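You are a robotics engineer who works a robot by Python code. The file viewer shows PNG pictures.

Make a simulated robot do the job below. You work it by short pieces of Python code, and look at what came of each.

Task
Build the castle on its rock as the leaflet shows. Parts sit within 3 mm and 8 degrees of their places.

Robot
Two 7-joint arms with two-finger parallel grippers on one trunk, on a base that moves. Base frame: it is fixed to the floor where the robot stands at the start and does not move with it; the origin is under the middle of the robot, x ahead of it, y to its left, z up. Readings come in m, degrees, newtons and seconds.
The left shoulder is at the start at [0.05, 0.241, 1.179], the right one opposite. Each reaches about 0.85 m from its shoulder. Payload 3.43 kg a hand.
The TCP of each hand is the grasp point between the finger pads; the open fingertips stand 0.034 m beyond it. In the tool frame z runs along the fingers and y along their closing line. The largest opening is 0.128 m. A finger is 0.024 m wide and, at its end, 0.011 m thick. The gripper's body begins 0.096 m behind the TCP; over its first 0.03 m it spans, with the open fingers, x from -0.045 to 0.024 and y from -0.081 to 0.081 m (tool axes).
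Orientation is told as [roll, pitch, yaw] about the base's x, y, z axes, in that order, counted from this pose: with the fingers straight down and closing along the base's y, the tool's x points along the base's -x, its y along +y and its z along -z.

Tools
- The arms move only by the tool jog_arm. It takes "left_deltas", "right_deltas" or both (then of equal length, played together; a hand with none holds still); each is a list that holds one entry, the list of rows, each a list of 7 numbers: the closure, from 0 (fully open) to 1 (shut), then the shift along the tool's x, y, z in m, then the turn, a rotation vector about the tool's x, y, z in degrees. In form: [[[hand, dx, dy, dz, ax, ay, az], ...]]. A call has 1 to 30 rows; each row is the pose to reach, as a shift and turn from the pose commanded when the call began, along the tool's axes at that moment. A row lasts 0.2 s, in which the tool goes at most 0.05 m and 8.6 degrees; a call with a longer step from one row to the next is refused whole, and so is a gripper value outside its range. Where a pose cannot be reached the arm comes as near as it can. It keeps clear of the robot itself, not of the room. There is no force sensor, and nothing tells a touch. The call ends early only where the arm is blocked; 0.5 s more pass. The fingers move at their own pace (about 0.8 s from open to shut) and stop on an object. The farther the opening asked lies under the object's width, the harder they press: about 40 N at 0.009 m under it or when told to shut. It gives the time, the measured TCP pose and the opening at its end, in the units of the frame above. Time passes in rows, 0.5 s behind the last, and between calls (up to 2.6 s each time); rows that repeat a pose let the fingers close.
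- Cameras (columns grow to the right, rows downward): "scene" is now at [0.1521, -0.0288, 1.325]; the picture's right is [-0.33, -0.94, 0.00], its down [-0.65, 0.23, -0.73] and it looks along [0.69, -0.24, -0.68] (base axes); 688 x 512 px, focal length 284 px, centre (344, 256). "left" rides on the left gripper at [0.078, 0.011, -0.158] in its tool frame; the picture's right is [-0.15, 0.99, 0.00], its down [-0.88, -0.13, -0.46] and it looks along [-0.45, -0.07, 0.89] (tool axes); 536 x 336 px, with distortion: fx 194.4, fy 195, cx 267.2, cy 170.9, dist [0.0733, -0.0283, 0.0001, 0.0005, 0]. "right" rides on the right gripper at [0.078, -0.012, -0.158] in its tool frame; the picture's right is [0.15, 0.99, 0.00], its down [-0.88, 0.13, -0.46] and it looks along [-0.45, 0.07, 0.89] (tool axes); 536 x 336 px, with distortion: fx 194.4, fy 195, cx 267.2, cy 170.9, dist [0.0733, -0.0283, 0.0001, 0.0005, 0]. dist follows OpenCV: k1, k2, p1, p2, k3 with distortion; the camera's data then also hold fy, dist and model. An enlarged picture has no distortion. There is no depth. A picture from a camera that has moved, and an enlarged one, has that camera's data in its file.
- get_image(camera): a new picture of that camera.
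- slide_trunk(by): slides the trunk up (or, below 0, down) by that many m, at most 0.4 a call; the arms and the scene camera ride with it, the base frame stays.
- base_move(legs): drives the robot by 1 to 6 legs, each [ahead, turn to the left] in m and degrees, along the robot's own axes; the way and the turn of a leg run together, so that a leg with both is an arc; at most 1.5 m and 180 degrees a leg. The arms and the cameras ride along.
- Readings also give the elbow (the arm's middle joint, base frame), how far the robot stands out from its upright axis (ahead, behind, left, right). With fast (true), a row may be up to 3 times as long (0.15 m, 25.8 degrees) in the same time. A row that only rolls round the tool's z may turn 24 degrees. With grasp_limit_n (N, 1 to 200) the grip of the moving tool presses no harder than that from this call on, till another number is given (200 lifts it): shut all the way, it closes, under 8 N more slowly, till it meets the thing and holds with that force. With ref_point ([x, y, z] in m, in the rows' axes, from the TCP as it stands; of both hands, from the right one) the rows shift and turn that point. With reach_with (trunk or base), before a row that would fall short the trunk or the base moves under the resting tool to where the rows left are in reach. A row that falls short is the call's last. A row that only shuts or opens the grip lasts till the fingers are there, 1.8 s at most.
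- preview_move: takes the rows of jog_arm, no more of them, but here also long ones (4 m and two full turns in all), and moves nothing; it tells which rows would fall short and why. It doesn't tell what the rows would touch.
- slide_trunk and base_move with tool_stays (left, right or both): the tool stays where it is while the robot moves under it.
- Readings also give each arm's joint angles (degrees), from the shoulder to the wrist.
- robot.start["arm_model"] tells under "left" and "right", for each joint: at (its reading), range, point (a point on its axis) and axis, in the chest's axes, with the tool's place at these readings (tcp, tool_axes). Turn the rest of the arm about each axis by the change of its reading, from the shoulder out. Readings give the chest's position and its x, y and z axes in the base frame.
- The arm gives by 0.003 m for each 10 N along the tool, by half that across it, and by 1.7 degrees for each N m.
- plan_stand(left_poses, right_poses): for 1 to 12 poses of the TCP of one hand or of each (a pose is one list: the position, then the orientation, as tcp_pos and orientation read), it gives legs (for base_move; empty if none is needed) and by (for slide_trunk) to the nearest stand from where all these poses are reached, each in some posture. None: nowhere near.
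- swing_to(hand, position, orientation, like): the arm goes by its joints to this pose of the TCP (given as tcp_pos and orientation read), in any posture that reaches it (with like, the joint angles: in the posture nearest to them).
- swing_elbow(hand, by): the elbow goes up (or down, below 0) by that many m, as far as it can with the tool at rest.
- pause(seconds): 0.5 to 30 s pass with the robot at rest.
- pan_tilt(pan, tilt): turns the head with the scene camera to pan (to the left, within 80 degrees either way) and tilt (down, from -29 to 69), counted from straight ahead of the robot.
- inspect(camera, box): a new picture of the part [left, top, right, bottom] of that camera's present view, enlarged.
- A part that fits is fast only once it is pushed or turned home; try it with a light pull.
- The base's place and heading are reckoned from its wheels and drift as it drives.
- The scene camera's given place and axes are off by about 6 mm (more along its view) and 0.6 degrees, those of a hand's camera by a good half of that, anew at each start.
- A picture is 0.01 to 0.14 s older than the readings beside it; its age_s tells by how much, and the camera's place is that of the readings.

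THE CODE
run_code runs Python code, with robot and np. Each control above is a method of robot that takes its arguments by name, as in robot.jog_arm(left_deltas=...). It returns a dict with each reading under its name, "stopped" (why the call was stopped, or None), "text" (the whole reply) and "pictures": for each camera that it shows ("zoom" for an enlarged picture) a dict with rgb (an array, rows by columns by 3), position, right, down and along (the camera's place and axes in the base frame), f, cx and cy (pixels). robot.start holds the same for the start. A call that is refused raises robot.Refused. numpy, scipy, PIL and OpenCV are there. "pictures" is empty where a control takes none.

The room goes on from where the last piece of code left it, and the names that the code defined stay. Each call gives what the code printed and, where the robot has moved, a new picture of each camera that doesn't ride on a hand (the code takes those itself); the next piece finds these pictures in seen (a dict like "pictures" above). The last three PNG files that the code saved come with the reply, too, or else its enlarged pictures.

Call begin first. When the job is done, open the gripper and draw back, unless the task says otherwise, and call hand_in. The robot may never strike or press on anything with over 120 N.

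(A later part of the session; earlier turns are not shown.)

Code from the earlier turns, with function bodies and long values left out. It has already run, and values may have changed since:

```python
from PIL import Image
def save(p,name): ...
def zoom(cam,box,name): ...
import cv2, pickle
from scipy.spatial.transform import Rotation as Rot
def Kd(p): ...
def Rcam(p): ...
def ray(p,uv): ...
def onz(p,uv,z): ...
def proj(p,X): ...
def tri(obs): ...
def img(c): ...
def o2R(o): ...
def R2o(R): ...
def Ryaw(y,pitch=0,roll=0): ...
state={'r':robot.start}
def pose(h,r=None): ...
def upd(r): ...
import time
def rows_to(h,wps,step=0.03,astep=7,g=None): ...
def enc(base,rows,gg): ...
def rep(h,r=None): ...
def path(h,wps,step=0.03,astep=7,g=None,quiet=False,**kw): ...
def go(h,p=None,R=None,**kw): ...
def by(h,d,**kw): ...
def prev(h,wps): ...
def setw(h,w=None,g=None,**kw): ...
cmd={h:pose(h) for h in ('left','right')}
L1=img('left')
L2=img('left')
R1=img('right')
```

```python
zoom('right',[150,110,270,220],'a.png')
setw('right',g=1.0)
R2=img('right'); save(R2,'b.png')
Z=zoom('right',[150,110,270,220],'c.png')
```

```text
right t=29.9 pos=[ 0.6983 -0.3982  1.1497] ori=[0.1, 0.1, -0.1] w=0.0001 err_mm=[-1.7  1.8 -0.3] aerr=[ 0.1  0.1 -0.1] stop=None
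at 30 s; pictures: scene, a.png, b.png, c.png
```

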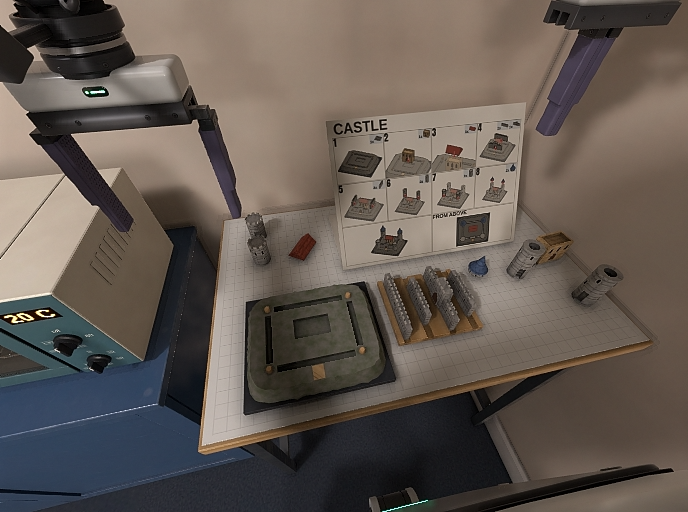

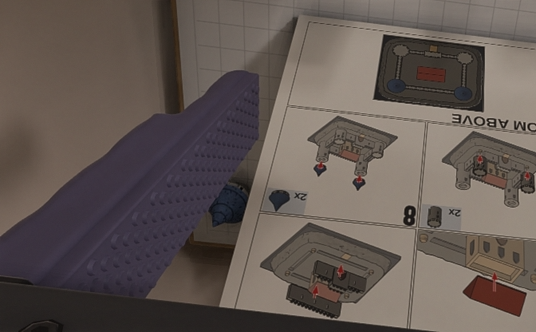

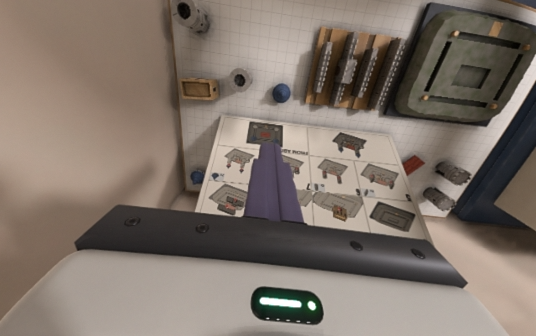

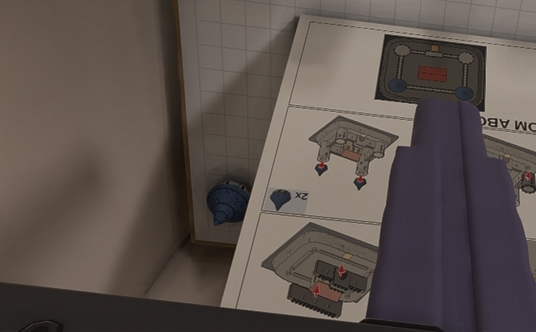

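```python
print('cone2',onz(Z,(228,192),0.815),'corner',onz(Z,(192,243),0.81))
def mosaic(cam,box,z,tile=None):
    """undistorted picture of box (in ideal pinhole px of the camera) at zoom z"""
    W,H=(688,512) if cam=='scene' else (536,336)
    f0,cx0,cy0=(284,344,256) if cam=='scene' else (194.4,267.2,170.9)
    l,t,r_,b=box
    tw,th=W/z*0.94,H/z*0.94
    nx,ny=int(np.ceil((r_-l)/tw)),int(np.ceil((b-t)/th))
    F=f0*z; ow,oh=int((r_-l)*z),int((b-t)*z); cx,cy=(cx0-l)*z,(cy0-t)*z
    acc=np.zeros((oh,ow,3),np.float32); wt=np.zeros((oh,ow),np.float32); first=None; infos=[]
    K=np.array([[194.4,0,267.2],[0,195,170.9],[0,0,1]]); d=np.array([0.0733,-0.0283,0.0001,0.0005,0])
    for j in range(ny):
        for i in range(nx):
            u=l+(r_-l)*(i+.5)/nx; v=t+(b-t)*(j+.5)/ny
            if cam!='scene':
                u,v=cv2.projectPoints(np.array([[(u-cx0)/f0,(v-cy0)/f0,1.]]),np.zeros(3),np.zeros(3),K,d)[0][0,0]
            u=np.clip(u,W/z/2,W-W/z/2); v=np.clip(v,H/z/2,H-H/z/2)
            p=robot.inspect(camera=cam,box=[float(u-W/z/2),float(v-H/z/2),float(u+W/z/2),float(v+H/z/2)])['pictures']['zoom']
            if first is None: first=p
            infos.append({k:v for k,v in p.items() if k!='rgb'})
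            Kt,_=Kd(p)
            Hm=np.array([[F,0,cx],[0,F,cy],[0,0,1]])@Rcam(first).T@Rcam(p)@np.linalg.inv(Kt)
            h_,w_=p['rgb'].shape[:2]
            yy,xx=np.mgrid[:h_,:w_]; w=np.minimum(np.minimum(xx,w_-1-xx),np.minimum(yy,h_-1-yy)).astype(np.float32).clip(0,12)
            ww=cv2.warpPerspective(w,Hm,(ow,oh))
            acc+=cv2.warpPerspective(p['rgb'].astype(np.float32),Hm,(ow,oh),flags=cv2.INTER_CUBIC,borderMode=cv2.BORDER_REPLICATE)*ww[...,None]; wt+=ww
    out=dict(rgb=(acc/np.maximum(wt,1e-6)[...,None]).clip(0,255).astype(np.uint8),position=first['position'],right=first['right'],down=first['down'],along=first['along'],f=F,cx=cx,cy=cy,cam=cam,infos=infos)
    if cam!='scene':
        out['cmd']=(cmd[cam][0].copy(),cmd[cam][1].copy()); out['meas']=pose(cam)
    return out
t0=time.time(); M=mosaic('right',[100,0,500,210],3); print(time.time()-t0)
for i in M['infos']: print(i)
save(M,'a.png')
```

```text
cone2 [ 0.9095 -0.5684  0.815 ] corner [ 0.9761 -0.6065  0.81  ]
10.241106510162354
{'position': array([ 0.6219, -0.4092,  1.3097]), 'right': array([-0.1449,  0.9895, -0.0006]), 'down': array([0.8813, 0.1295, 0.4544]), 'along': array([ 0.4498,  0.0653, -0.8907]), 'f': 597.8, 'cx': 574.8, 'cy': 504.8, 'age_s': 0.014}
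{'position': array([ 0.6219, -0.4092,  1.3097]), 'right': array([-0.1449,  0.9895, -0.0006]), 'down': array([0.8813, 0.1295, 0.4544]), 'along': array([ 0.4498,  0.0653, -0.8907]), 'f': 596.6, 'cx': 169.1, 'cy': 505.3, 'age_s': 0.014}
{'position': array([ 0.6219, -0.4092,  1.3097]), 'right': array([-0.1449,  0.9895, -0.0006]), 'down': array([0.8813, 0.1295, 0.4544]), 'along': array([ 0.4498,  0.0653, -0.8907]), 'f': 566.0, 'cx': -233.1, 'cy': 495.8, 'age_s': 0.014}
{'position': array([ 0.6219, -0.4092,  1.3097]), 'right': array([-0.1449,  0.9895, -0.0006]), 'down': array([0.8813, 0.1295, 0.4544]), 'along': array([ 0.4498,  0.0653, -0.8907]), 'f': 581.2, 'cx': 562.1, 'cy': 205.9, 'age_s': 0.014}
{'position': array([ 0.6219, -0.4092,  1.3097]), 'right': array([-0.1449,  0.9895, -0.0006]), 'down': array([0.8813, 0.1295, 0.4544]), 'along': array([ 0.4498,  0.0653, -0.8907]), 'f': 582.6, 'cx': 173.2, 'cy': 205.4, 'age_s': 0.014}
{'position': array([ 0.6219, -0.4092,  1.3097]), 'right': array([-0.1449,  0.9895, -0.0006]), 'down': array([0.8813, 0.1295, 0.4544]), 'along': array([ 0.4498,  0.0653, -0.8907]), 'f': 588.3, 'cx': -236.4, 'cy': 207.0, 'age_s': 0.014}
at 30 s; pictures: a.png
```

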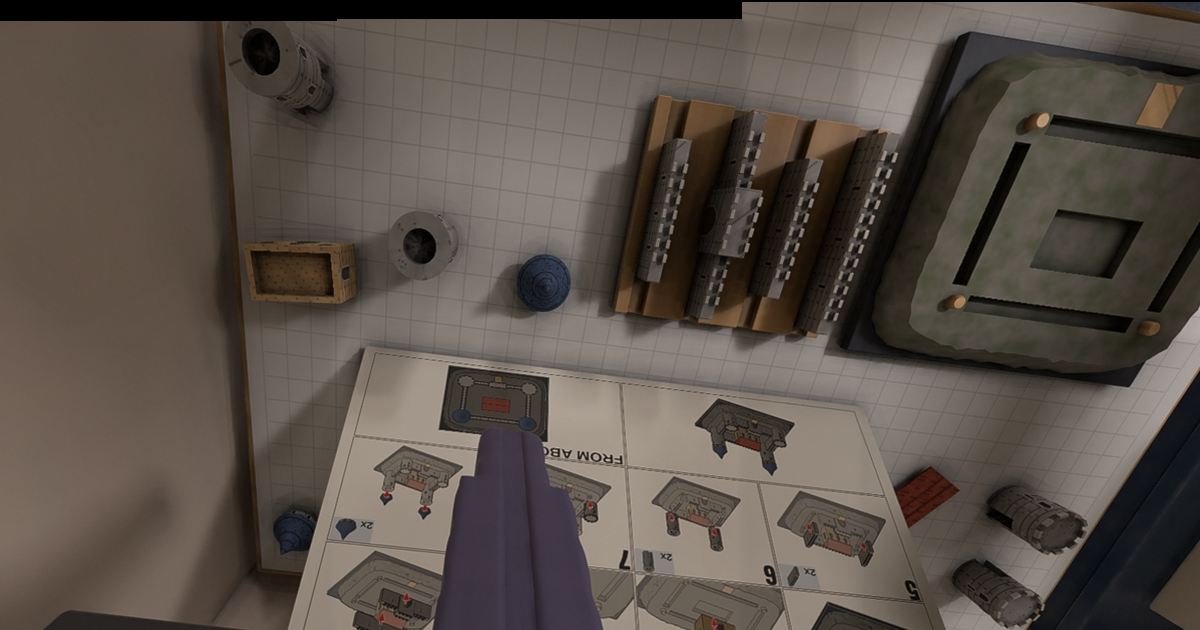

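```python
def up(p,name,s=2,crop=None):
    a=p['rgb']
    if crop: a=a[crop[1]:crop[3],crop[0]:crop[2]]
    a=cv2.resize(a,None,fx=s,fy=s,interpolation=cv2.INTER_CUBIC)
    lo,hi=np.percentile(a,0.5),np.percentile(a,99.8); a=(((a.astype(float)-lo)/(hi-lo)).clip(0,1)**0.8*255).astype(np.uint8)
    Image.fromarray(a).save(name)
go('left',(0.52,0.28,1.15),Ryaw(0))
go('right',(0.66,-0.33,1.08),Ryaw(-5,pitch=-25))
go('right',(0.70,-0.33,0.99),Ryaw(-5,pitch=-40))
print(state['r']['right_joint angles'],state['r']['right_elbow'])
setw('right',g=0)
P=img('right'); save(P,'a.png')
```

```text
left t=31.8 pos=[0.5191 0.2802 1.1498] ori=[-0.2, -0.4, -0.2] w=0.1281 err_mm=[-0.9  0.2 -0.2] aerr=[-0.2 -0.4 -0.2] stop=None
right t=33.0 pos=[ 0.659  -0.33    1.0785] ori=[0.0, -25.2, -5.0] w=0.0001 err_mm=[-1.   0.  -1.5] aerr=[-0.  -0.2 -0. ] stop=None
right t=34.2 pos=[ 0.6992 -0.3303  0.9892] ori=[-0.1, -39.6, -5.3] w=0.0001 err_mm=[-0.8 -0.3 -0.8] aerr=[-0.   0.4 -0.4] stop=None
[-43.4, 117.2, 33.7, 123.3, -121.6, 51.0, -104.5] [0.3498, -0.5109, 1.2767]
right t=35.5 pos=[ 0.6993 -0.3301  0.9889] ori=[0.0, -39.6, -5.3] w=0.1277 err_mm=[-0.7 -0.1 -1.1] aerr=[ 0.   0.4 -0.3] stop=None
at 36 s; pictures: scene, a.png
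```

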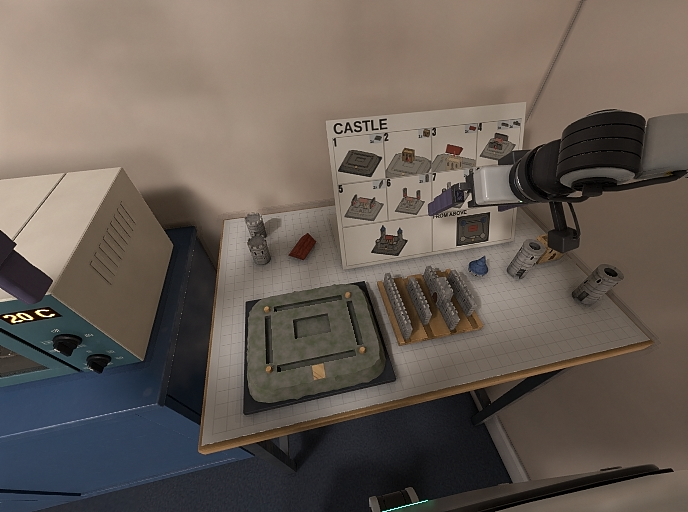

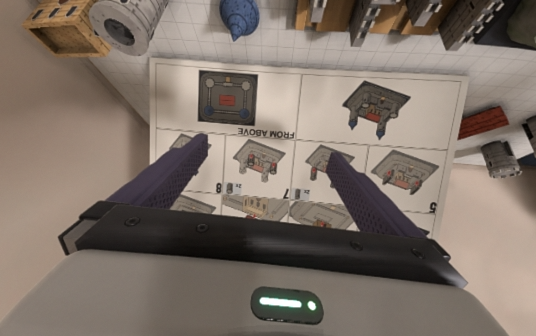

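```python
def zz(cam,c,z,name=None,flip=False,s=2):
    W,H=(688,512) if cam=='scene' else (536,336)
    u=np.clip(c[0],W/z/2,W-W/z/2); v=np.clip(c[1],H/z/2,H-H/z/2)
    p=robot.inspect(camera=cam,box=[float(u-W/z/2),float(v-H/z/2),float(u+W/z/2),float(v+H/z/2)])['pictures']['zoom']
    if cam!='scene': p['cmd']=(cmd[cam][0].copy(),cmd[cam][1].copy()); p['meas']=pose(cam)
    p['cam']=cam
    if name:
        q=dict(p)
        if flip: q['rgb']=p['rgb'][::-1,::-1].copy()
        up(q,name,s)
    return p
zz('right',(228,97),5.5,'a.png',True,2.5); zz('right',(375,106),5.5,'b.png',True,2.5); zz('right',(402,170),6,'c.png',True,2.5)
```

```text
at 36 s; pictures: a.png, b.png, c.png
```

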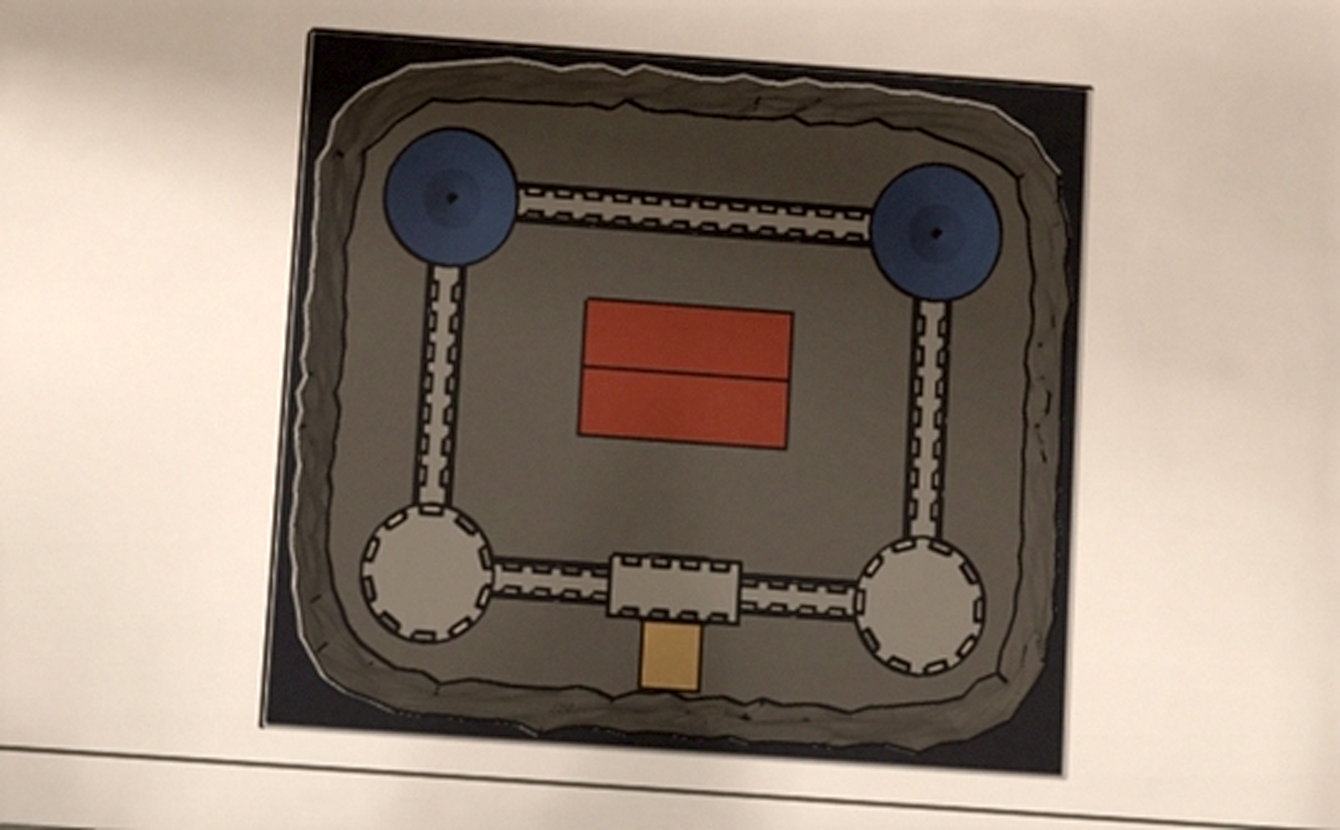

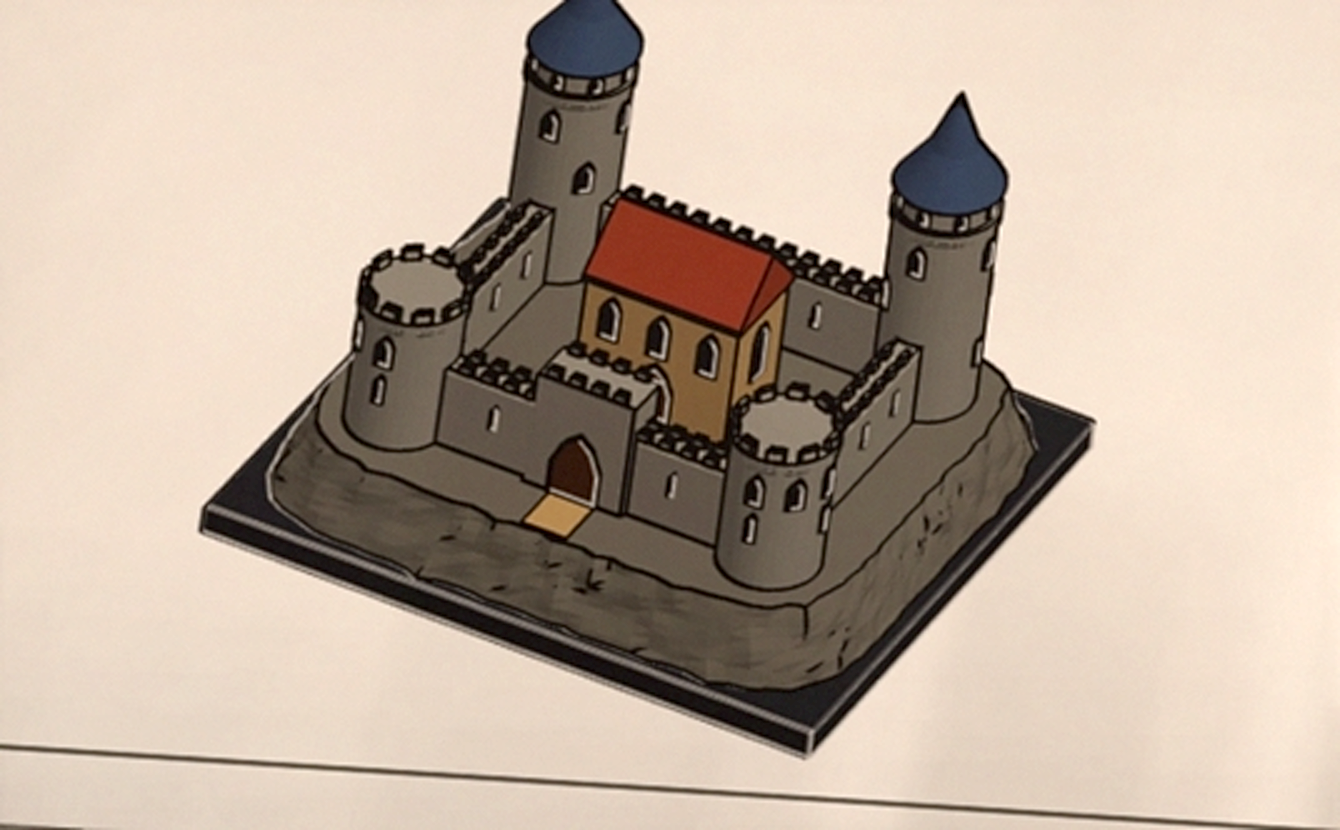

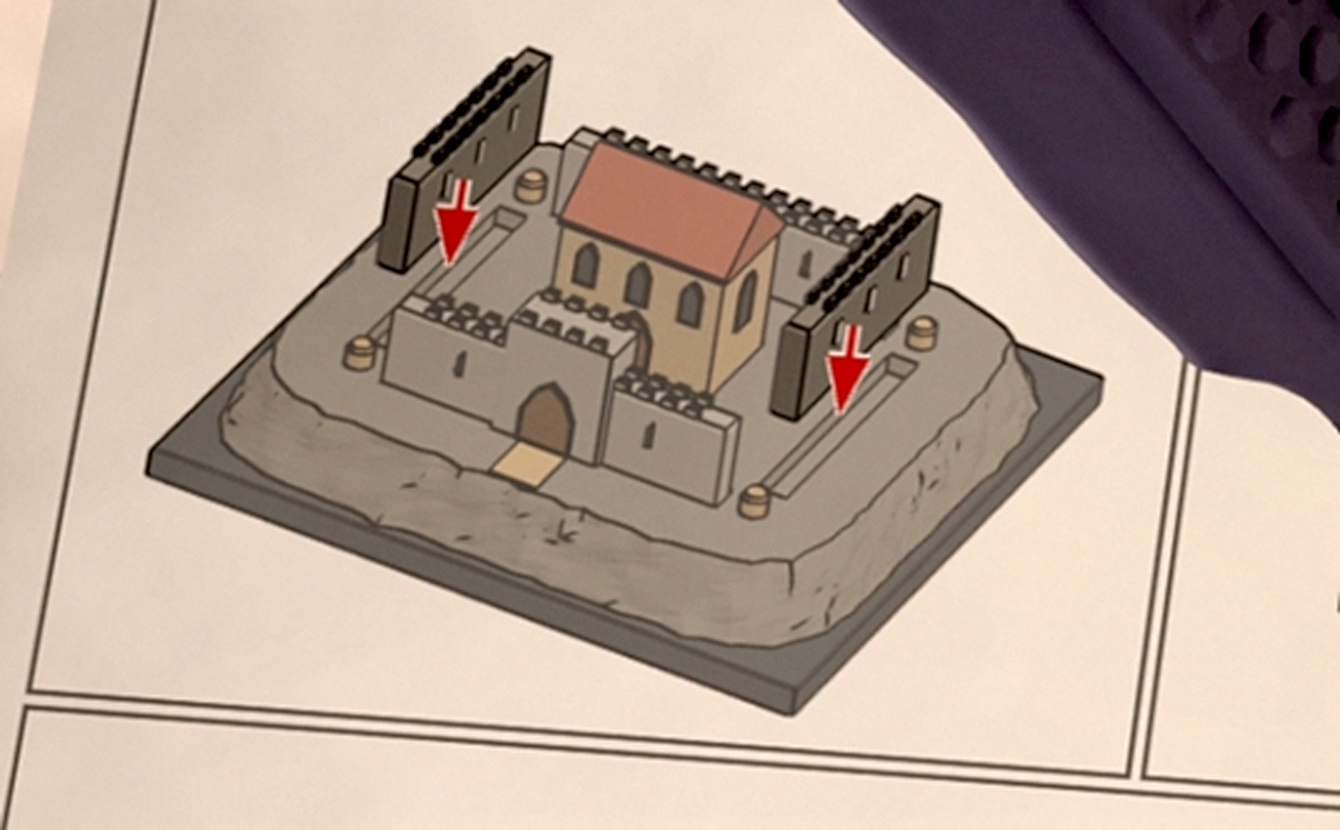

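```python
go('right',(0.62,-0.30,1.03),Ryaw(-5,pitch=-15))
scanR=[]
def shot(h,lst=None,z=2.5,box=[67,6,467,216]):
    upd(robot.pause(seconds=0.5))
    m=mosaic(h,box,z); m['q']=state['r'][h+'_joint angles']; m['w']=state['r'][h+'_width']
    if lst is not None: lst.append(m)
    return m
for p,y,pi,ro in [((0.62,-0.30,1.0),0,0,0),((0.62,-0.14,1.0),0,0,0),((0.62,0.0,1.0),0,0,0)]:
    go('right',p,Ryaw(y,pi,ro)); print(state['r']['right_joint angles'],state['r']['right_elbow'])
    shot('right',scanR)
save(scanR[0],'a.png'); save(scanR[2],'b.png')
prev('right',[((0.60,-0.02,1.0),Ryaw(-45)),((0.60,-0.05,1.0),Ryaw(-90)),((0.60,-0.25,1.0),Ryaw(-90)),((0.58,-0.25,1.0),Ryaw(-135)),((0.56,-0.25,1.0),Ryaw(-180)),((0.56,-0.02,1.0),Ryaw(-180))])
```

```text
right t=36.8 pos=[ 0.6197 -0.2987  1.0295] ori=[0.2, -15.2, -5.2] w=0.1277 err_mm=[-0.3  1.3 -0.5] aerr=[ 0.2 -0.2 -0.1] stop=None
right t=37.9 pos=[ 0.6195 -0.2981  1.0009] ori=[-0.1, 0.1, 0.0] w=0.1277 err_mm=[-0.5  1.9  0.9] aerr=[-0.1  0.1  0. ] stop=None
[-44.4, 130.0, 40.7, 106.8, -65.9, 72.7, -139.4] [0.3906, -0.4715, 1.3167]
right t=40.1 pos=[ 0.6212 -0.1407  0.9983] ori=[-0.4, 0.0, -0.3] w=0.1277 err_mm=[ 1.2 -0.7 -1.7] aerr=[-0.4  0.  -0.3] stop=None
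[-63.2, 146.8, 66.8, 104.8, -70.2, 77.7, -115.0] [0.478, -0.4004, 1.2948]
!! clock: 41.2
left_tcp_pos: [0.5191, 0.2792, 1.1492]
left_orientation: [-0.1, -0.4, -0.2]
left_width: 0.1281
left_joint angles: [137.1, 63.0, -103.1, 116.8, -57.8, 106.1, -124.0]
left_elbow: [0.3453, 0.5093, 1.2917]
right_tcp_pos: [0.6186, -0.1327, 0.9993]
right_orientation: [0.4, -0.1, -0.3]
right_width: 0.1277
right_joint angles: [-66.1, 146.7, 70.8, 104.6, -72.0, 79.7, -113.6]
right_elbow: [0.4817, -0.4003, 1.2837]
right hand out of reach, approached as far as the arm can: row 1 (row 1: joint 1, 2 at its end (1 is at the shoulder); short by 0.021 m and 0.0 degrees)
right joints allow a turn about the tool's z of: [280.0, -50.0]
trunk travel left (down, up): [-0.35, 0.051]
robot x, y, heading: [0.181, -0.0018, -0.1]
stands out: [0.48, 0.28, 0.574, 0.462]
chest position: [0.1832, -0.0009, 1.1788]
chest axes: [[1.0, -0.0029, 0.0002], [0.0029, 1.0, 0.0001], [-0.0002, -0.0001, 1.0]]
head pan, tilt: [-10.0, 48.0]
right t=41.2 pos=[ 0.6186 -0.1327  0.9993] ori=[0.4, -0.1, -0.3] w=0.1277 err_mm=[  -1.4 -132.7   -0.7] aerr=[ 0.4 -0.1 -0.3] stop=None
Traceback (most recent call last):
  File "code22", line 10, in <module>
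    go('right',p,Ryaw(y,pi,ro)); print(state['r']['right_joint angles'],state['r']['right_elbow'])
    ~~^^^^^^^^^^^^^^^^^^^^^^^^^
  File "code7", line 43, in go
    return path(h,[(cmd[h][0] if p is None else p,cmd[h][1] if R is None else R)],**kw)
  File "code7", line 39, in path
    print('!!',r['text']); rep(h); cmd[h]=pose(h); raise RuntimeError('stopped')
                                                   ^^^^^^^^^^^^^^^^^^^^^^^^^^^^^
RuntimeError: stopped
at 41 s; pictures: scene, 104_zoom.png, 105_zoom.png, 106_zoom.png
```

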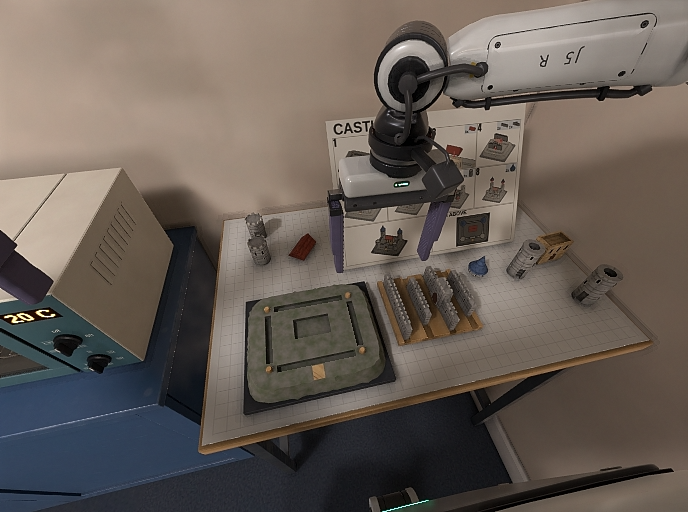

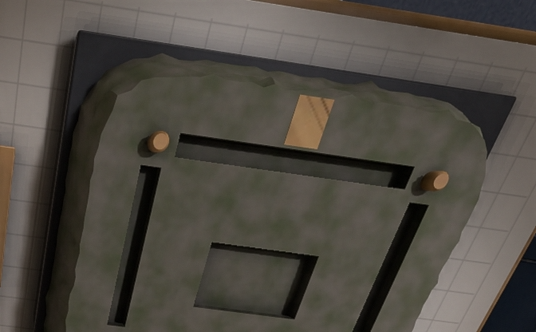

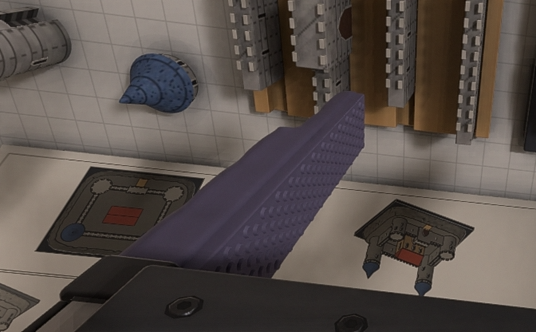

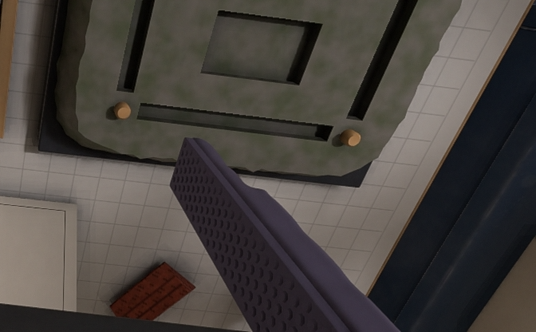

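```python
from scipy.optimize import least_squares
AM=robot.start['arm_model']
def chest(r=None):
    r=r or state['r']; return np.array(r['chest position']),np.array(r['chest axes']).T
def fk(h,q,ch=None,full=False):
    m=AM[h]; R=np.eye(3); t=np.zeros(3); pts=[]
    for i in range(7):
        a=np.array(m['axis'][i]); a=a/np.linalg.norm(a); p=np.array(m['point'][i])
        pts.append(R@p+t)
        Ri=Rot.from_rotvec(a*np.radians(q[i]-m['at'][i])).as_matrix()
        t=R@(p-Ri@p)+t; R=R@Ri
    c,C=ch or chest()
    P=c+C@(R@np.array(m['tcp'])+t); RR=C@R@np.array(m['tool_axes']).T
    return (P,RR,[c+C@x for x in pts]) if full else (P,RR)
for h in ('left','right'):
    P,RR=fk(h,state['r'][h+'_joint angles']); print(P,R2o(RR),pose(h)[0])
def ik(h,p,R,q0,ch=None,w=0.02):
    rg=np.array(AM[h]['range']); mid=rg.mean(1); half=(rg[:,1]-rg[:,0])/2
    def f(q):
        P,RR=fk(h,q,ch); return np.r_[(P-p)*1000,Rot.from_matrix(RR@R.T).as_rotvec()*300,w*10*((q-mid)/half)**3]
    s=least_squares(f,np.clip(q0,rg[:,0]+.1,rg[:,1]-.1),bounds=(rg[:,0],rg[:,1]),max_nfev=80)
    return s.x,np.linalg.norm(s.fun[:6]),np.min(np.minimum(s.x-rg[:,0],rg[:,1]-s.x))
def iks(h,p,R,n=12,ch=None):
    rg=np.array(AM[h]['range']); rng=np.random.default_rng(0); out=[]
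    for k in range(n):
        q,e,m=ik(h,np.array(p),R,rng.uniform(rg[:,0],rg[:,1]),ch,w=0.1)
        if e<1 and not any(np.abs(q-o[0]).max()<15 for o in out): out.append((q,e,m))
    for q,e,m in out: print(np.round(q),round(e,2),'margin',round(m),'elbow',fk(h,q,ch,True)[2][3])
    return out
for p,y in [((0.6,0.08,0.92),0),((0.6,0.0,0.92),-90),((0.6,-0.25,0.92),0),((0.68,-0.56,0.88),-90)]:
    print(p,y); iks('right',p,Ryaw(y))
```

```text
[0.519  0.2796 1.1498] [-0.0287 -0.227  -0.1621] [0.5191 0.2792 1.1492]
[ 0.6188 -0.1325  1.0003] [ 0.2967 -0.1711 -0.2017] [ 0.6186 -0.1327  0.9993]
(0.6, 0.08, 0.92) 0
[ 92.  -2. -97.  81.  93. -83.  83.] 0.0 margin 21 elbow [ 0.5415 -0.2131  1.1893]
[  95.   -2. -100.   81.  -83.   81.  -98.] 0.0 margin 21 elbow [ 0.5406 -0.211   1.2024]
(0.6, 0.0, 0.92) -90
[ 105.   10. -111.   95.  -76.   71.  -10.] 0.05 margin 33 elbow [ 0.5326 -0.2773  1.2508]
(0.6, -0.25, 0.92) 0
[ -54.  136.   40.  113.  -74.   60. -126.] 0.01 margin 11 elbow [ 0.4285 -0.4495  1.3015]
[  93.   56.  -99.  113.  -90.   84. -123.] 0.0 margin 31 elbow [ 0.4206 -0.4892  1.1873]
[ 90.  56. -95. 113.  88. -86.  57.] 0.02 margin 29 elbow [ 0.42   -0.4898  1.1779]
[-55. 136.  40. 113. 106. -60.  54.] 0.01 margin 11 elbow [ 0.4284 -0.4504  1.3002]
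(0.68, -0.56, 0.88) -90
[  56.   58.  -41.   58. -115.   96.  -99.] 0.07 margin 19 elbow [ 0.387  -0.4972  1.0917]
[ 90.   7. 104.  58. -98. -78.  25.] 0.03 margin 30 elbow [ 0.5372 -0.3021  1.1749]
[ -64.  130.   18.   58.  -43.   61. -105.] 0.01 margin 2 elbow [ 0.4247 -0.4754  1.2504]
[ 78.  63. -84.  58. -92.  84. -96.] 0.02 margin 31 elbow [ 0.3852 -0.511   1.1492]
[  92.    8.  108.   58.   78.   76. -155.] 0.0 margin 17 elbow [ 0.5366 -0.305   1.1849]
at 41 s; pictures: none, as the robot has not moved
```

```python
go('right',(0.56,-0.25,1.08),Ryaw(0))
go('right',(0.56,-0.25,1.16),Ryaw(0)); print(state['r']['right_joint angles'],state['r']['right_elbow'],state['r']['stands out'])
r=upd(robot.base_move(legs=[[-0.10,0],[0,30]])); print(r['text'])
cmd={h:pose(h) for h in ('left','right')}
o=iks('right',cmd['right'][0],cmd['right'][1])
```

```text
right t=42.8 pos=[ 0.5608 -0.2509  1.0804] ori=[0.3, -0.1, 0.5] w=0.1277 err_mm=[ 0.8 -0.9  0.4] aerr=[ 0.3 -0.1  0.5] stop=None
right t=43.9 pos=[ 0.5608 -0.2521  1.1608] ori=[0.0, -0.1, 0.4] w=0.1277 err_mm=[ 0.8 -2.1  0.8] aerr=[ 0.  -0.1  0.4] stop=None
[-39.2, 128.2, 67.9, 107.4, -55.7, 99.6, -128.1] [0.3702, -0.4732, 1.3314] [0.426, 0.28, 0.575, 0.543]
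clock: 46.6
left_tcp_pos: [0.2372, 0.4076, 1.15]
left_orientation: [0.0, -0.2, 29.7]
left_width: 0.1281
left_joint angles: [136.9, 63.0, -103.2, 117.0, -58.0, 105.9, -123.4]
left_elbow: [-0.0264, 0.5251, 1.2918]
right_tcp_pos: [0.5343, -0.0329, 1.1601]
right_orientation: [0.0, 0.0, 30.0]
right_width: 0.1277
right_joint angles: [-39.2, 128.3, 67.8, 107.4, -55.7, 99.6, -128.1]
right_elbow: [0.4786, -0.3206, 1.3334]
trunk travel left (down, up): [-0.351, 0.05]
robot x, y, heading: [0.082, -0.0012, 29.4]
stands out: [0.426, 0.28, 0.574, 0.543]
chest position: [0.0826, -0.0002, 1.1814]
chest axes: [[0.8715, 0.4903, 0.0], [-0.4903, 0.8715, 0.0003], [0.0002, -0.0003, 1.0]]
head pan, tilt: [-10.0, 48.0]
[ -28.  132.   53.  108.  -50.   92. -133.] 0.0 margin 15 elbow [ 0.4509 -0.3205  1.3703]
[ 132.   54. -101.  108.  -59.  104. -125.] 0.0 margin 11 elbow [ 0.4931 -0.3185  1.3118]
[ 131.   54. -100.  108.  121. -105.   55.] 0.0 margin 10 elbow [ 0.4937 -0.3183  1.3108]
[-28. 132.  53. 108. 129. -93.  47.] 0.0 margin 15 elbow [ 0.4522 -0.3208  1.3686]
at 47 s; pictures: scene
```

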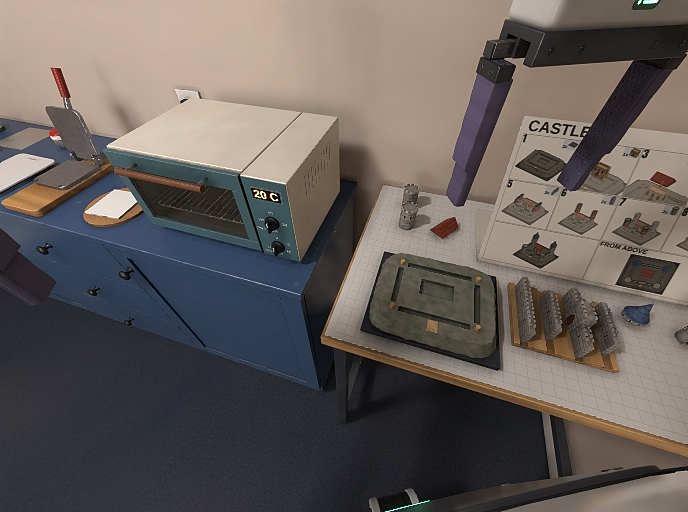

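```python
qa=np.array(state['r']['right_joint angles']); qb=np.array([125,54,-96,108,-62,106,-122.])
for t in np.linspace(0,1,7):
    P,RR,pts=fk('right',qa+(qb-qa)*t,full=True); print(P,pts[3],pts[5])
r=upd(robot.swing_to(hand='right',position=[0.534,-0.033,1.16],orientation=[0,0,30],like=list(qb))); print(r['text'])
```

```text
[ 0.5348 -0.0326  1.1616] [ 0.477  -0.321   1.3366] [ 0.5351 -0.0324  1.3976]
[ 0.5701 -0.1358  1.1782] [ 0.4176 -0.4018  1.3222] [ 0.56   -0.1532  1.4133]
[ 0.5734 -0.1889  1.1542] [ 0.39   -0.4485  1.2607] [ 0.5758 -0.2463  1.3832]
[ 0.569  -0.1698  1.1197] [ 0.408  -0.4495  1.1955] [ 0.5971 -0.2621  1.3351]
[ 0.5579 -0.1068  1.1077] [ 0.4568 -0.4122  1.1707] [ 0.6115 -0.2004  1.3176]
[ 0.5409 -0.0496  1.1181] [ 0.5011 -0.3587  1.2073] [ 0.5924 -0.1057  1.3415]
[ 0.5382 -0.0334  1.1422] [ 0.5042 -0.3141  1.2933] [ 0.5432 -0.0283  1.3781]
clock: 52.3
left_tcp_pos: [0.2368, 0.4081, 1.1501]
left_orientation: [0.0, -0.2, 29.8]
left_width: 0.1281
left_joint angles: [137.0, 63.0, -103.2, 116.9, -58.0, 105.9, -123.5]
left_elbow: [-0.0264, 0.5251, 1.2918]
right_tcp_pos: [0.5325, -0.0326, 1.1598]
right_orientation: [0.2, -0.1, 30.1]
right_width: 0.1277
right_joint angles: [124.7, 54.0, -91.6, 107.8, -61.6, 108.2, -122.5]
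right_elbow: [0.5005, -0.3139, 1.2929]
trunk travel left (down, up): [-0.351, 0.05]
robot x, y, heading: [0.082, -0.0011, 29.4]
stands out: [0.424, 0.28, 0.574, 0.543]
chest position: [0.0824, 0.0001, 1.181]
chest axes: [[0.8713, 0.4907, 0.0], [-0.4907, 0.8713, 0.0], [0.0, 0.0, 1.0]]
head pan, tilt: [-10.0, 48.0]
at 52 s; pictures: scene
```

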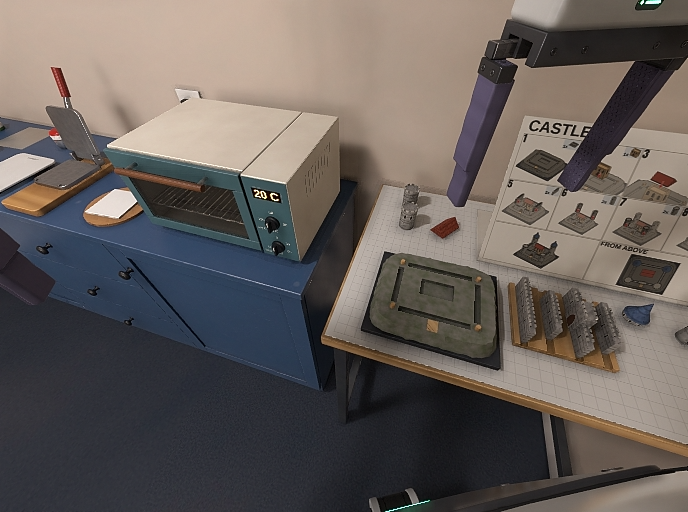

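```python
r=upd(robot.base_move(legs=[[0,-29.4],[0.115,0]])); upd(robot.pause(seconds=1)); print(state['r']['text'])
cmd={h:pose(h) for h in ('left','right')}
prev('right',[((0.62,-0.30,1.0),Ryaw(0)),((0.62,0.0,1.0),Ryaw(0)),((0.60,-0.02,1.0),Ryaw(-45)),((0.60,-0.05,1.0),Ryaw(-90)),((0.60,-0.25,1.0),Ryaw(-90)),((0.58,-0.25,1.0),Ryaw(-135)),((0.56,-0.25,1.0),Ryaw(-180)),((0.56,-0.02,1.0),Ryaw(-180))])
```

```text
clock: 56.3
left_tcp_pos: [0.5336, 0.2777, 1.1493]
left_orientation: [-0.1, -0.2, -0.1]
left_width: 0.1281
left_joint angles: [136.9, 63.0, -103.1, 116.9, -58.0, 105.9, -123.4]
left_elbow: [0.3601, 0.5063, 1.2928]
right_tcp_pos: [0.5709, -0.2561, 1.16]
right_orientation: [0.2, -0.1, 0.2]
right_width: 0.1277
right_joint angles: [124.7, 54.1, -91.4, 107.7, -61.6, 108.3, -122.6]
right_elbow: [0.4074, -0.4846, 1.2949]
trunk travel left (down, up): [-0.351, 0.05]
robot x, y, heading: [0.1937, -0.0039, -0.7]
stands out: [0.424, 0.28, 0.574, 0.543]
chest position: [0.196, -0.0015, 1.179]
chest axes: [[1.0, -0.0087, 0.0], [0.0087, 1.0, 0.0], [0.0, 0.0, 1.0]]
head pan, tilt: [-10.0, 48.0]
right hand would fall short: row 12, 13, 14 (row 12: joint 7 at its end (1 is at the shoulder); short by 0.003 m and 125.0 degrees; another posture of the arm reaches the last pose; with reach_with the robot looks for a place from which the rows are in reach)
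at 56 s; pictures: scene
```

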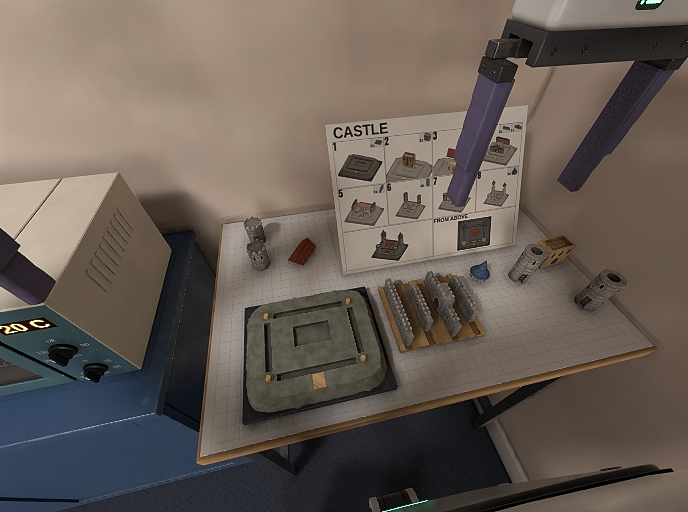

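```python
scanR=[]
for p,y,pi,ro in [((0.62,-0.30,1.0),0,0,0),((0.62,-0.14,1.0),0,0,0),((0.62,0.0,1.0),0,0,0),((0.60,-0.04,1.0),-45,0,0),((0.60,-0.05,1.0),-90,0,0),((0.60,-0.27,1.0),-90,0,0),((0.58,-0.25,1.0),-135,0,0),((0.56,-0.25,1.0),-175,0,0),((0.56,-0.04,1.0),-175,0,0)]:
    go('right',p,Ryaw(y,pi,ro)); print(state['r']['right_joint angles'],state['r']['right_elbow'])
    shot('right',scanR)
save(scanR[0],'a.png'); save(scanR[5],'b.png'); save(scanR[8],'c.png')
```

```text
right t=58.0 pos=[ 0.6207 -0.2997  0.9998] ori=[0.2, -0.1, 0.2] w=0.1277 err_mm=[ 0.7  0.3 -0.2] aerr=[ 0.2 -0.1  0.2] stop=None
[106.7, 61.3, -100.2, 109.5, -81.0, 91.4, -133.1] [0.4035, -0.506, 1.2236]
right t=60.2 pos=[ 0.6211 -0.1385  0.9983] ori=[-0.3, -0.1, 0.3] w=0.1277 err_mm=[ 1.1  1.5 -1.7] aerr=[-0.3 -0.1  0.3] stop=None
[105.9, 35.8, -99.2, 106.9, -77.7, 86.8, -110.9] [0.4963, -0.4096, 1.2494]
right t=62.1 pos=[0.6213 0.0044 1.    ] ori=[-0.3, 0.0, 0.3] w=0.1277 err_mm=[1.3 4.4 0. ] aerr=[-0.3 -0.   0.3] stop=None
[104.0, 11.1, -96.8, 91.7, -76.4, 85.9, -101.4] [0.5423, -0.2834, 1.2552]
right t=65.0 pos=[ 0.5983 -0.0388  1.0004] ori=[0.1, 0.1, -45.0] w=0.1277 err_mm=[-1.7  1.2  0.4] aerr=[ 0.1 -0.  -0. ] stop=None
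[108.3, 19.2, -100.4, 102.6, -74.1, 82.3, -54.7] [0.5267, -0.329, 1.2714]
right t=67.3 pos=[ 0.5998 -0.0496  1.0016] ori=[0.1, -0.1, -90.2] w=0.1277 err_mm=[-0.2  0.4  1.6] aerr=[-0.1 -0.1 -0.2] stop=None
[112.1, 20.3, -104.6, 103.6, -71.2, 79.3, -11.4] [0.5201, -0.3349, 1.2859]
right t=70.0 pos=[ 0.5983 -0.2708  0.9992] ori=[0.1, -0.1, -89.8] w=0.1277 err_mm=[-1.7 -0.8 -0.8] aerr=[-0.1 -0.1  0.2] stop=None
[115.7, 58.7, -110.3, 115.3, -77.5, 86.3, -36.7] [0.4074, -0.4997, 1.251]
right t=72.4 pos=[ 0.58   -0.2491  1.0009] ori=[0.1, 0.1, -135.3] w=0.1277 err_mm=[0.  0.9 0.9] aerr=[-0.  -0.1 -0.3] stop=None
[119.9, 56.8, -113.7, 120.0, -75.4, 83.8, 13.7] [0.4043, -0.4946, 1.2635]
right t=75.1 pos=[ 0.5585 -0.2495  1.0017] ori=[0.1, 0.0, -175.0] w=0.1277 err_mm=[-1.5  0.5  1.7] aerr=[-0.1 -0.   0. ] stop=None
[122.7, 58.5, -115.9, 124.2, -74.8, 83.1, 55.5] [0.3985, -0.4982, 1.2677]
right t=77.5 pos=[ 0.5599 -0.0391  0.9997] ori=[0.1, -0.1, -175.0] w=0.1277 err_mm=[-0.1  0.9 -0.3] aerr=[-0.1  0.1  0. ] stop=None
[116.8, 18.6, -107.2, 110.5, -68.3, 74.6, 79.5] [0.5132, -0.3272, 1.3092]
at 78 s; pictures: scene, a.png, b.png, c.png
```

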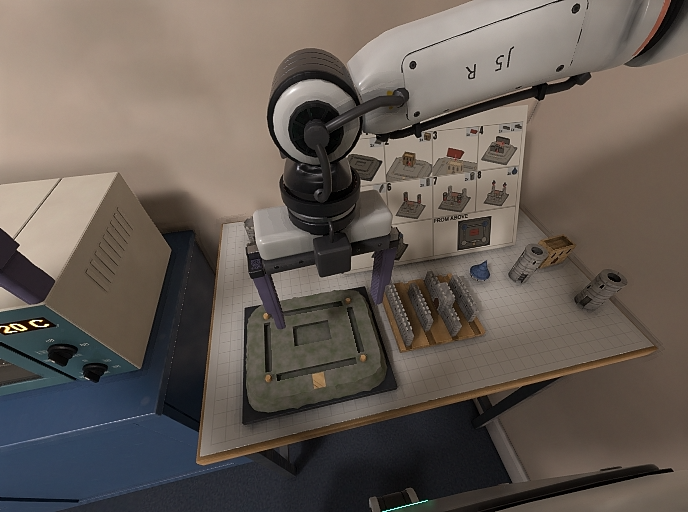

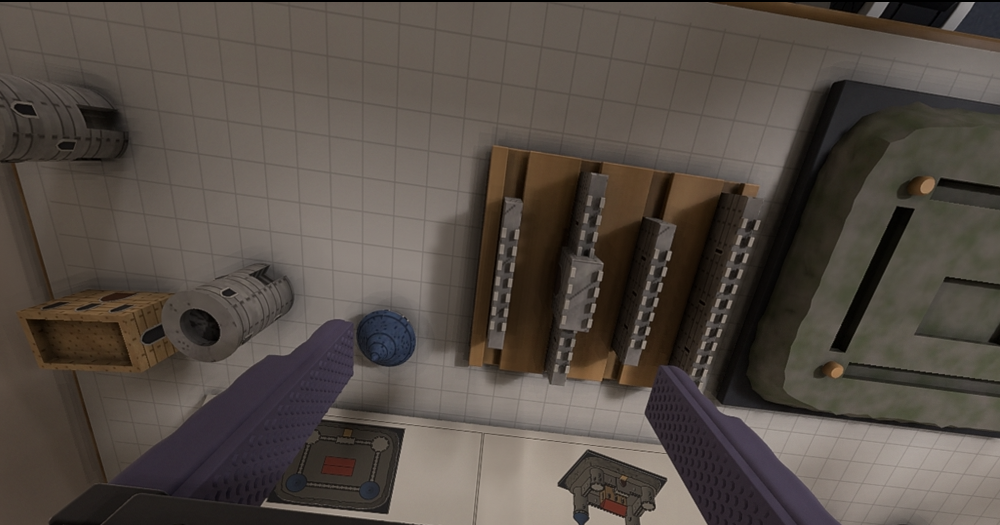

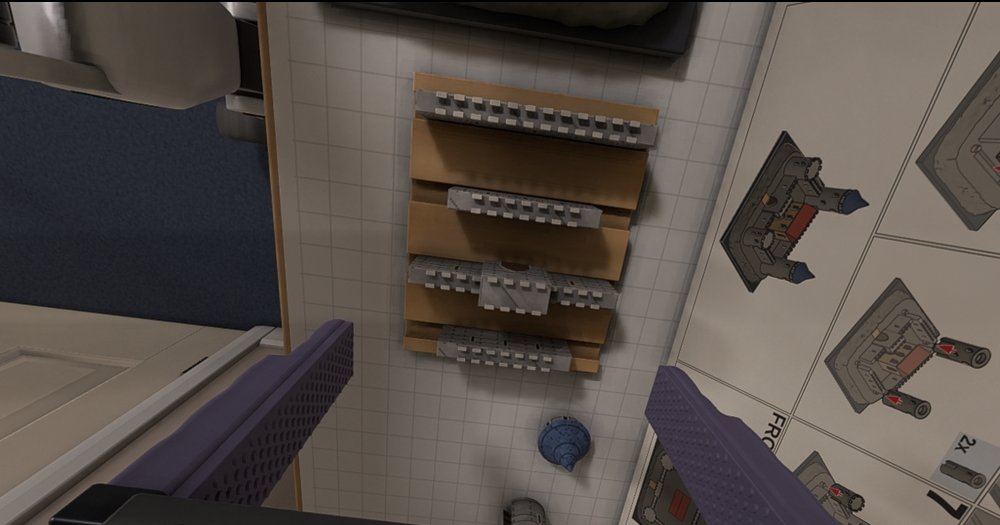

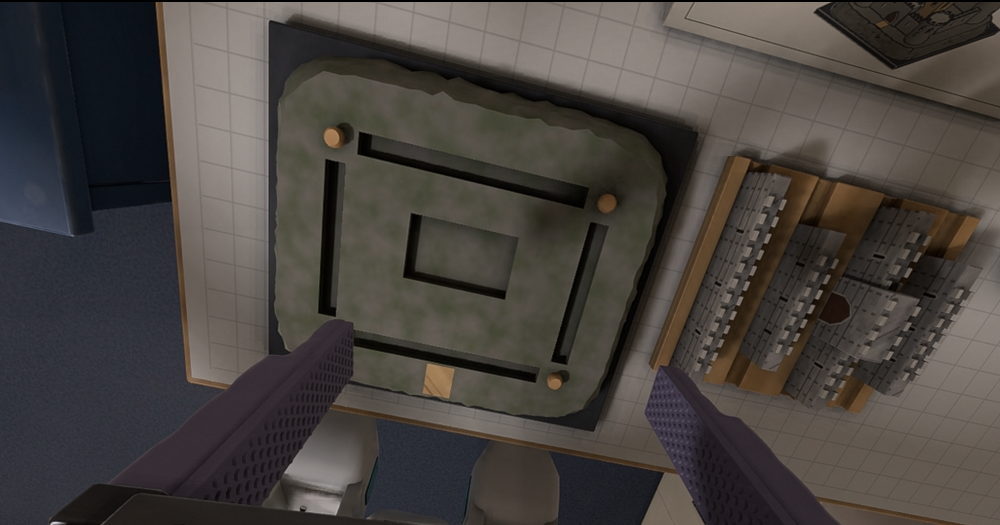

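```python
for p,y,pi,ro in [((0.58,-0.05,1.0),-135,0,0),((0.60,-0.10,1.0),-90,-20,0),((0.60,-0.15,1.0),-45,0,20),((0.64,-0.10,1.0),0,-20,0),((0.60,-0.25,1.0),0,15,0),((0.62,-0.36,1.01),0,0,-20),((0.66,-0.44,1.02),-45,0,0),((0.64,-0.50,1.02),-90,0,0)]:
    go('right',p,Ryaw(y,pi,ro)); print(state['r']['right_joint angles'],state['r']['right_elbow'],state['r']['stands out'])
    shot('right',scanR)
save(scanR[-3],'a.png'); save(scanR[-2],'b.png'); save(scanR[-1],'c.png')
```

```text
right t=79.5 pos=[ 0.5788 -0.0481  1.0007] ori=[-0.2, -0.1, -134.7] w=0.1277 err_mm=[-1.2  1.9  0.7] aerr=[0.1 0.2 0.3] stop=None
[112.5, 21.1, -104.0, 107.7, -71.1, 78.8, 36.3] [0.52, -0.3404, 1.2894] [0.451, 0.28, 0.574, 0.394]
right t=82.0 pos=[ 0.5998 -0.0995  1.0004] ori=[-0.2, -20.0, -89.6] w=0.1277 err_mm=[-0.2  0.5  0.4] aerr=[-0.   0.2  0.3] stop=None
[111.0, 14.4, -106.0, 99.8, -74.7, 96.6, -10.2] [0.5288, -0.3039, 1.2849] [0.486, 0.28, 0.574, 0.357]
right t=84.7 pos=[ 0.5991 -0.1482  0.9996] ori=[20.0, -0.3, -45.0] w=0.1277 err_mm=[-0.9  1.8 -0.4] aerr=[-0.2 -0.2  0. ] stop=None
[107.1, 54.3, -99.9, 128.1, -89.6, 69.6, -60.8] [0.4323, -0.4841, 1.2327] [0.471, 0.28, 0.574, 0.544]
right t=87.1 pos=[ 0.6384 -0.1005  0.9986] ori=[-0.2, -20.0, 0.3] w=0.1277 err_mm=[-1.6 -0.5 -1.4] aerr=[-0.2 -0.   0.2] stop=None
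[110.9, 31.5, -104.2, 118.0, -95.8, 77.4, -93.8] [0.5019, -0.3914, 1.2738] [0.468, 0.28, 0.574, 0.45]
right t=89.5 pos=[ 0.5994 -0.2483  1.001 ] ori=[0.1, 15.0, 0.1] w=0.1277 err_mm=[-0.6  1.7  1. ] aerr=[0.1 0.  0.1] stop=None
[107.6, 48.8, -104.2, 100.8, -67.4, 96.6, -130.0] [0.4537, -0.4654, 1.2395] [0.522, 0.28, 0.574, 0.53]
right t=91.3 pos=[ 0.6198 -0.3599  1.0098] ori=[-20.0, 0.2, 0.0] w=0.1277 err_mm=[-0.2  0.1 -0.2] aerr=[-0.   0.2 -0. ] stop=None
[114.0, 57.3, -110.0, 110.1, -90.7, 101.5, -131.2] [0.4118, -0.4967, 1.2477] [0.475, 0.28, 0.574, 0.56]
right t=93.8 pos=[ 0.6602 -0.4391  1.0202] ori=[-0.1, 0.3, -45.2] w=0.1277 err_mm=[0.2 0.9 0.2] aerr=[ 0.1  0.3 -0.2] stop=None
[113.9, 66.6, -108.4, 87.7, -80.7, 94.2, -115.4] [0.3723, -0.5241, 1.2319] [0.535, 0.28, 0.574, 0.579]
right t=96.0 pos=[ 0.6389 -0.5001  1.0195] ori=[0.1, 0.2, -90.2] w=0.1277 err_mm=[-1.1 -0.1 -0.5] aerr=[ 0.2 -0.1 -0.2] stop=None
[114.2, 73.2, -107.2, 84.8, -83.5, 96.5, -79.3] [0.3436, -0.5382, 1.216] [0.528, 0.28, 0.574, 0.589]
at 96 s; pictures: scene, a.png, b.png, c.png
```

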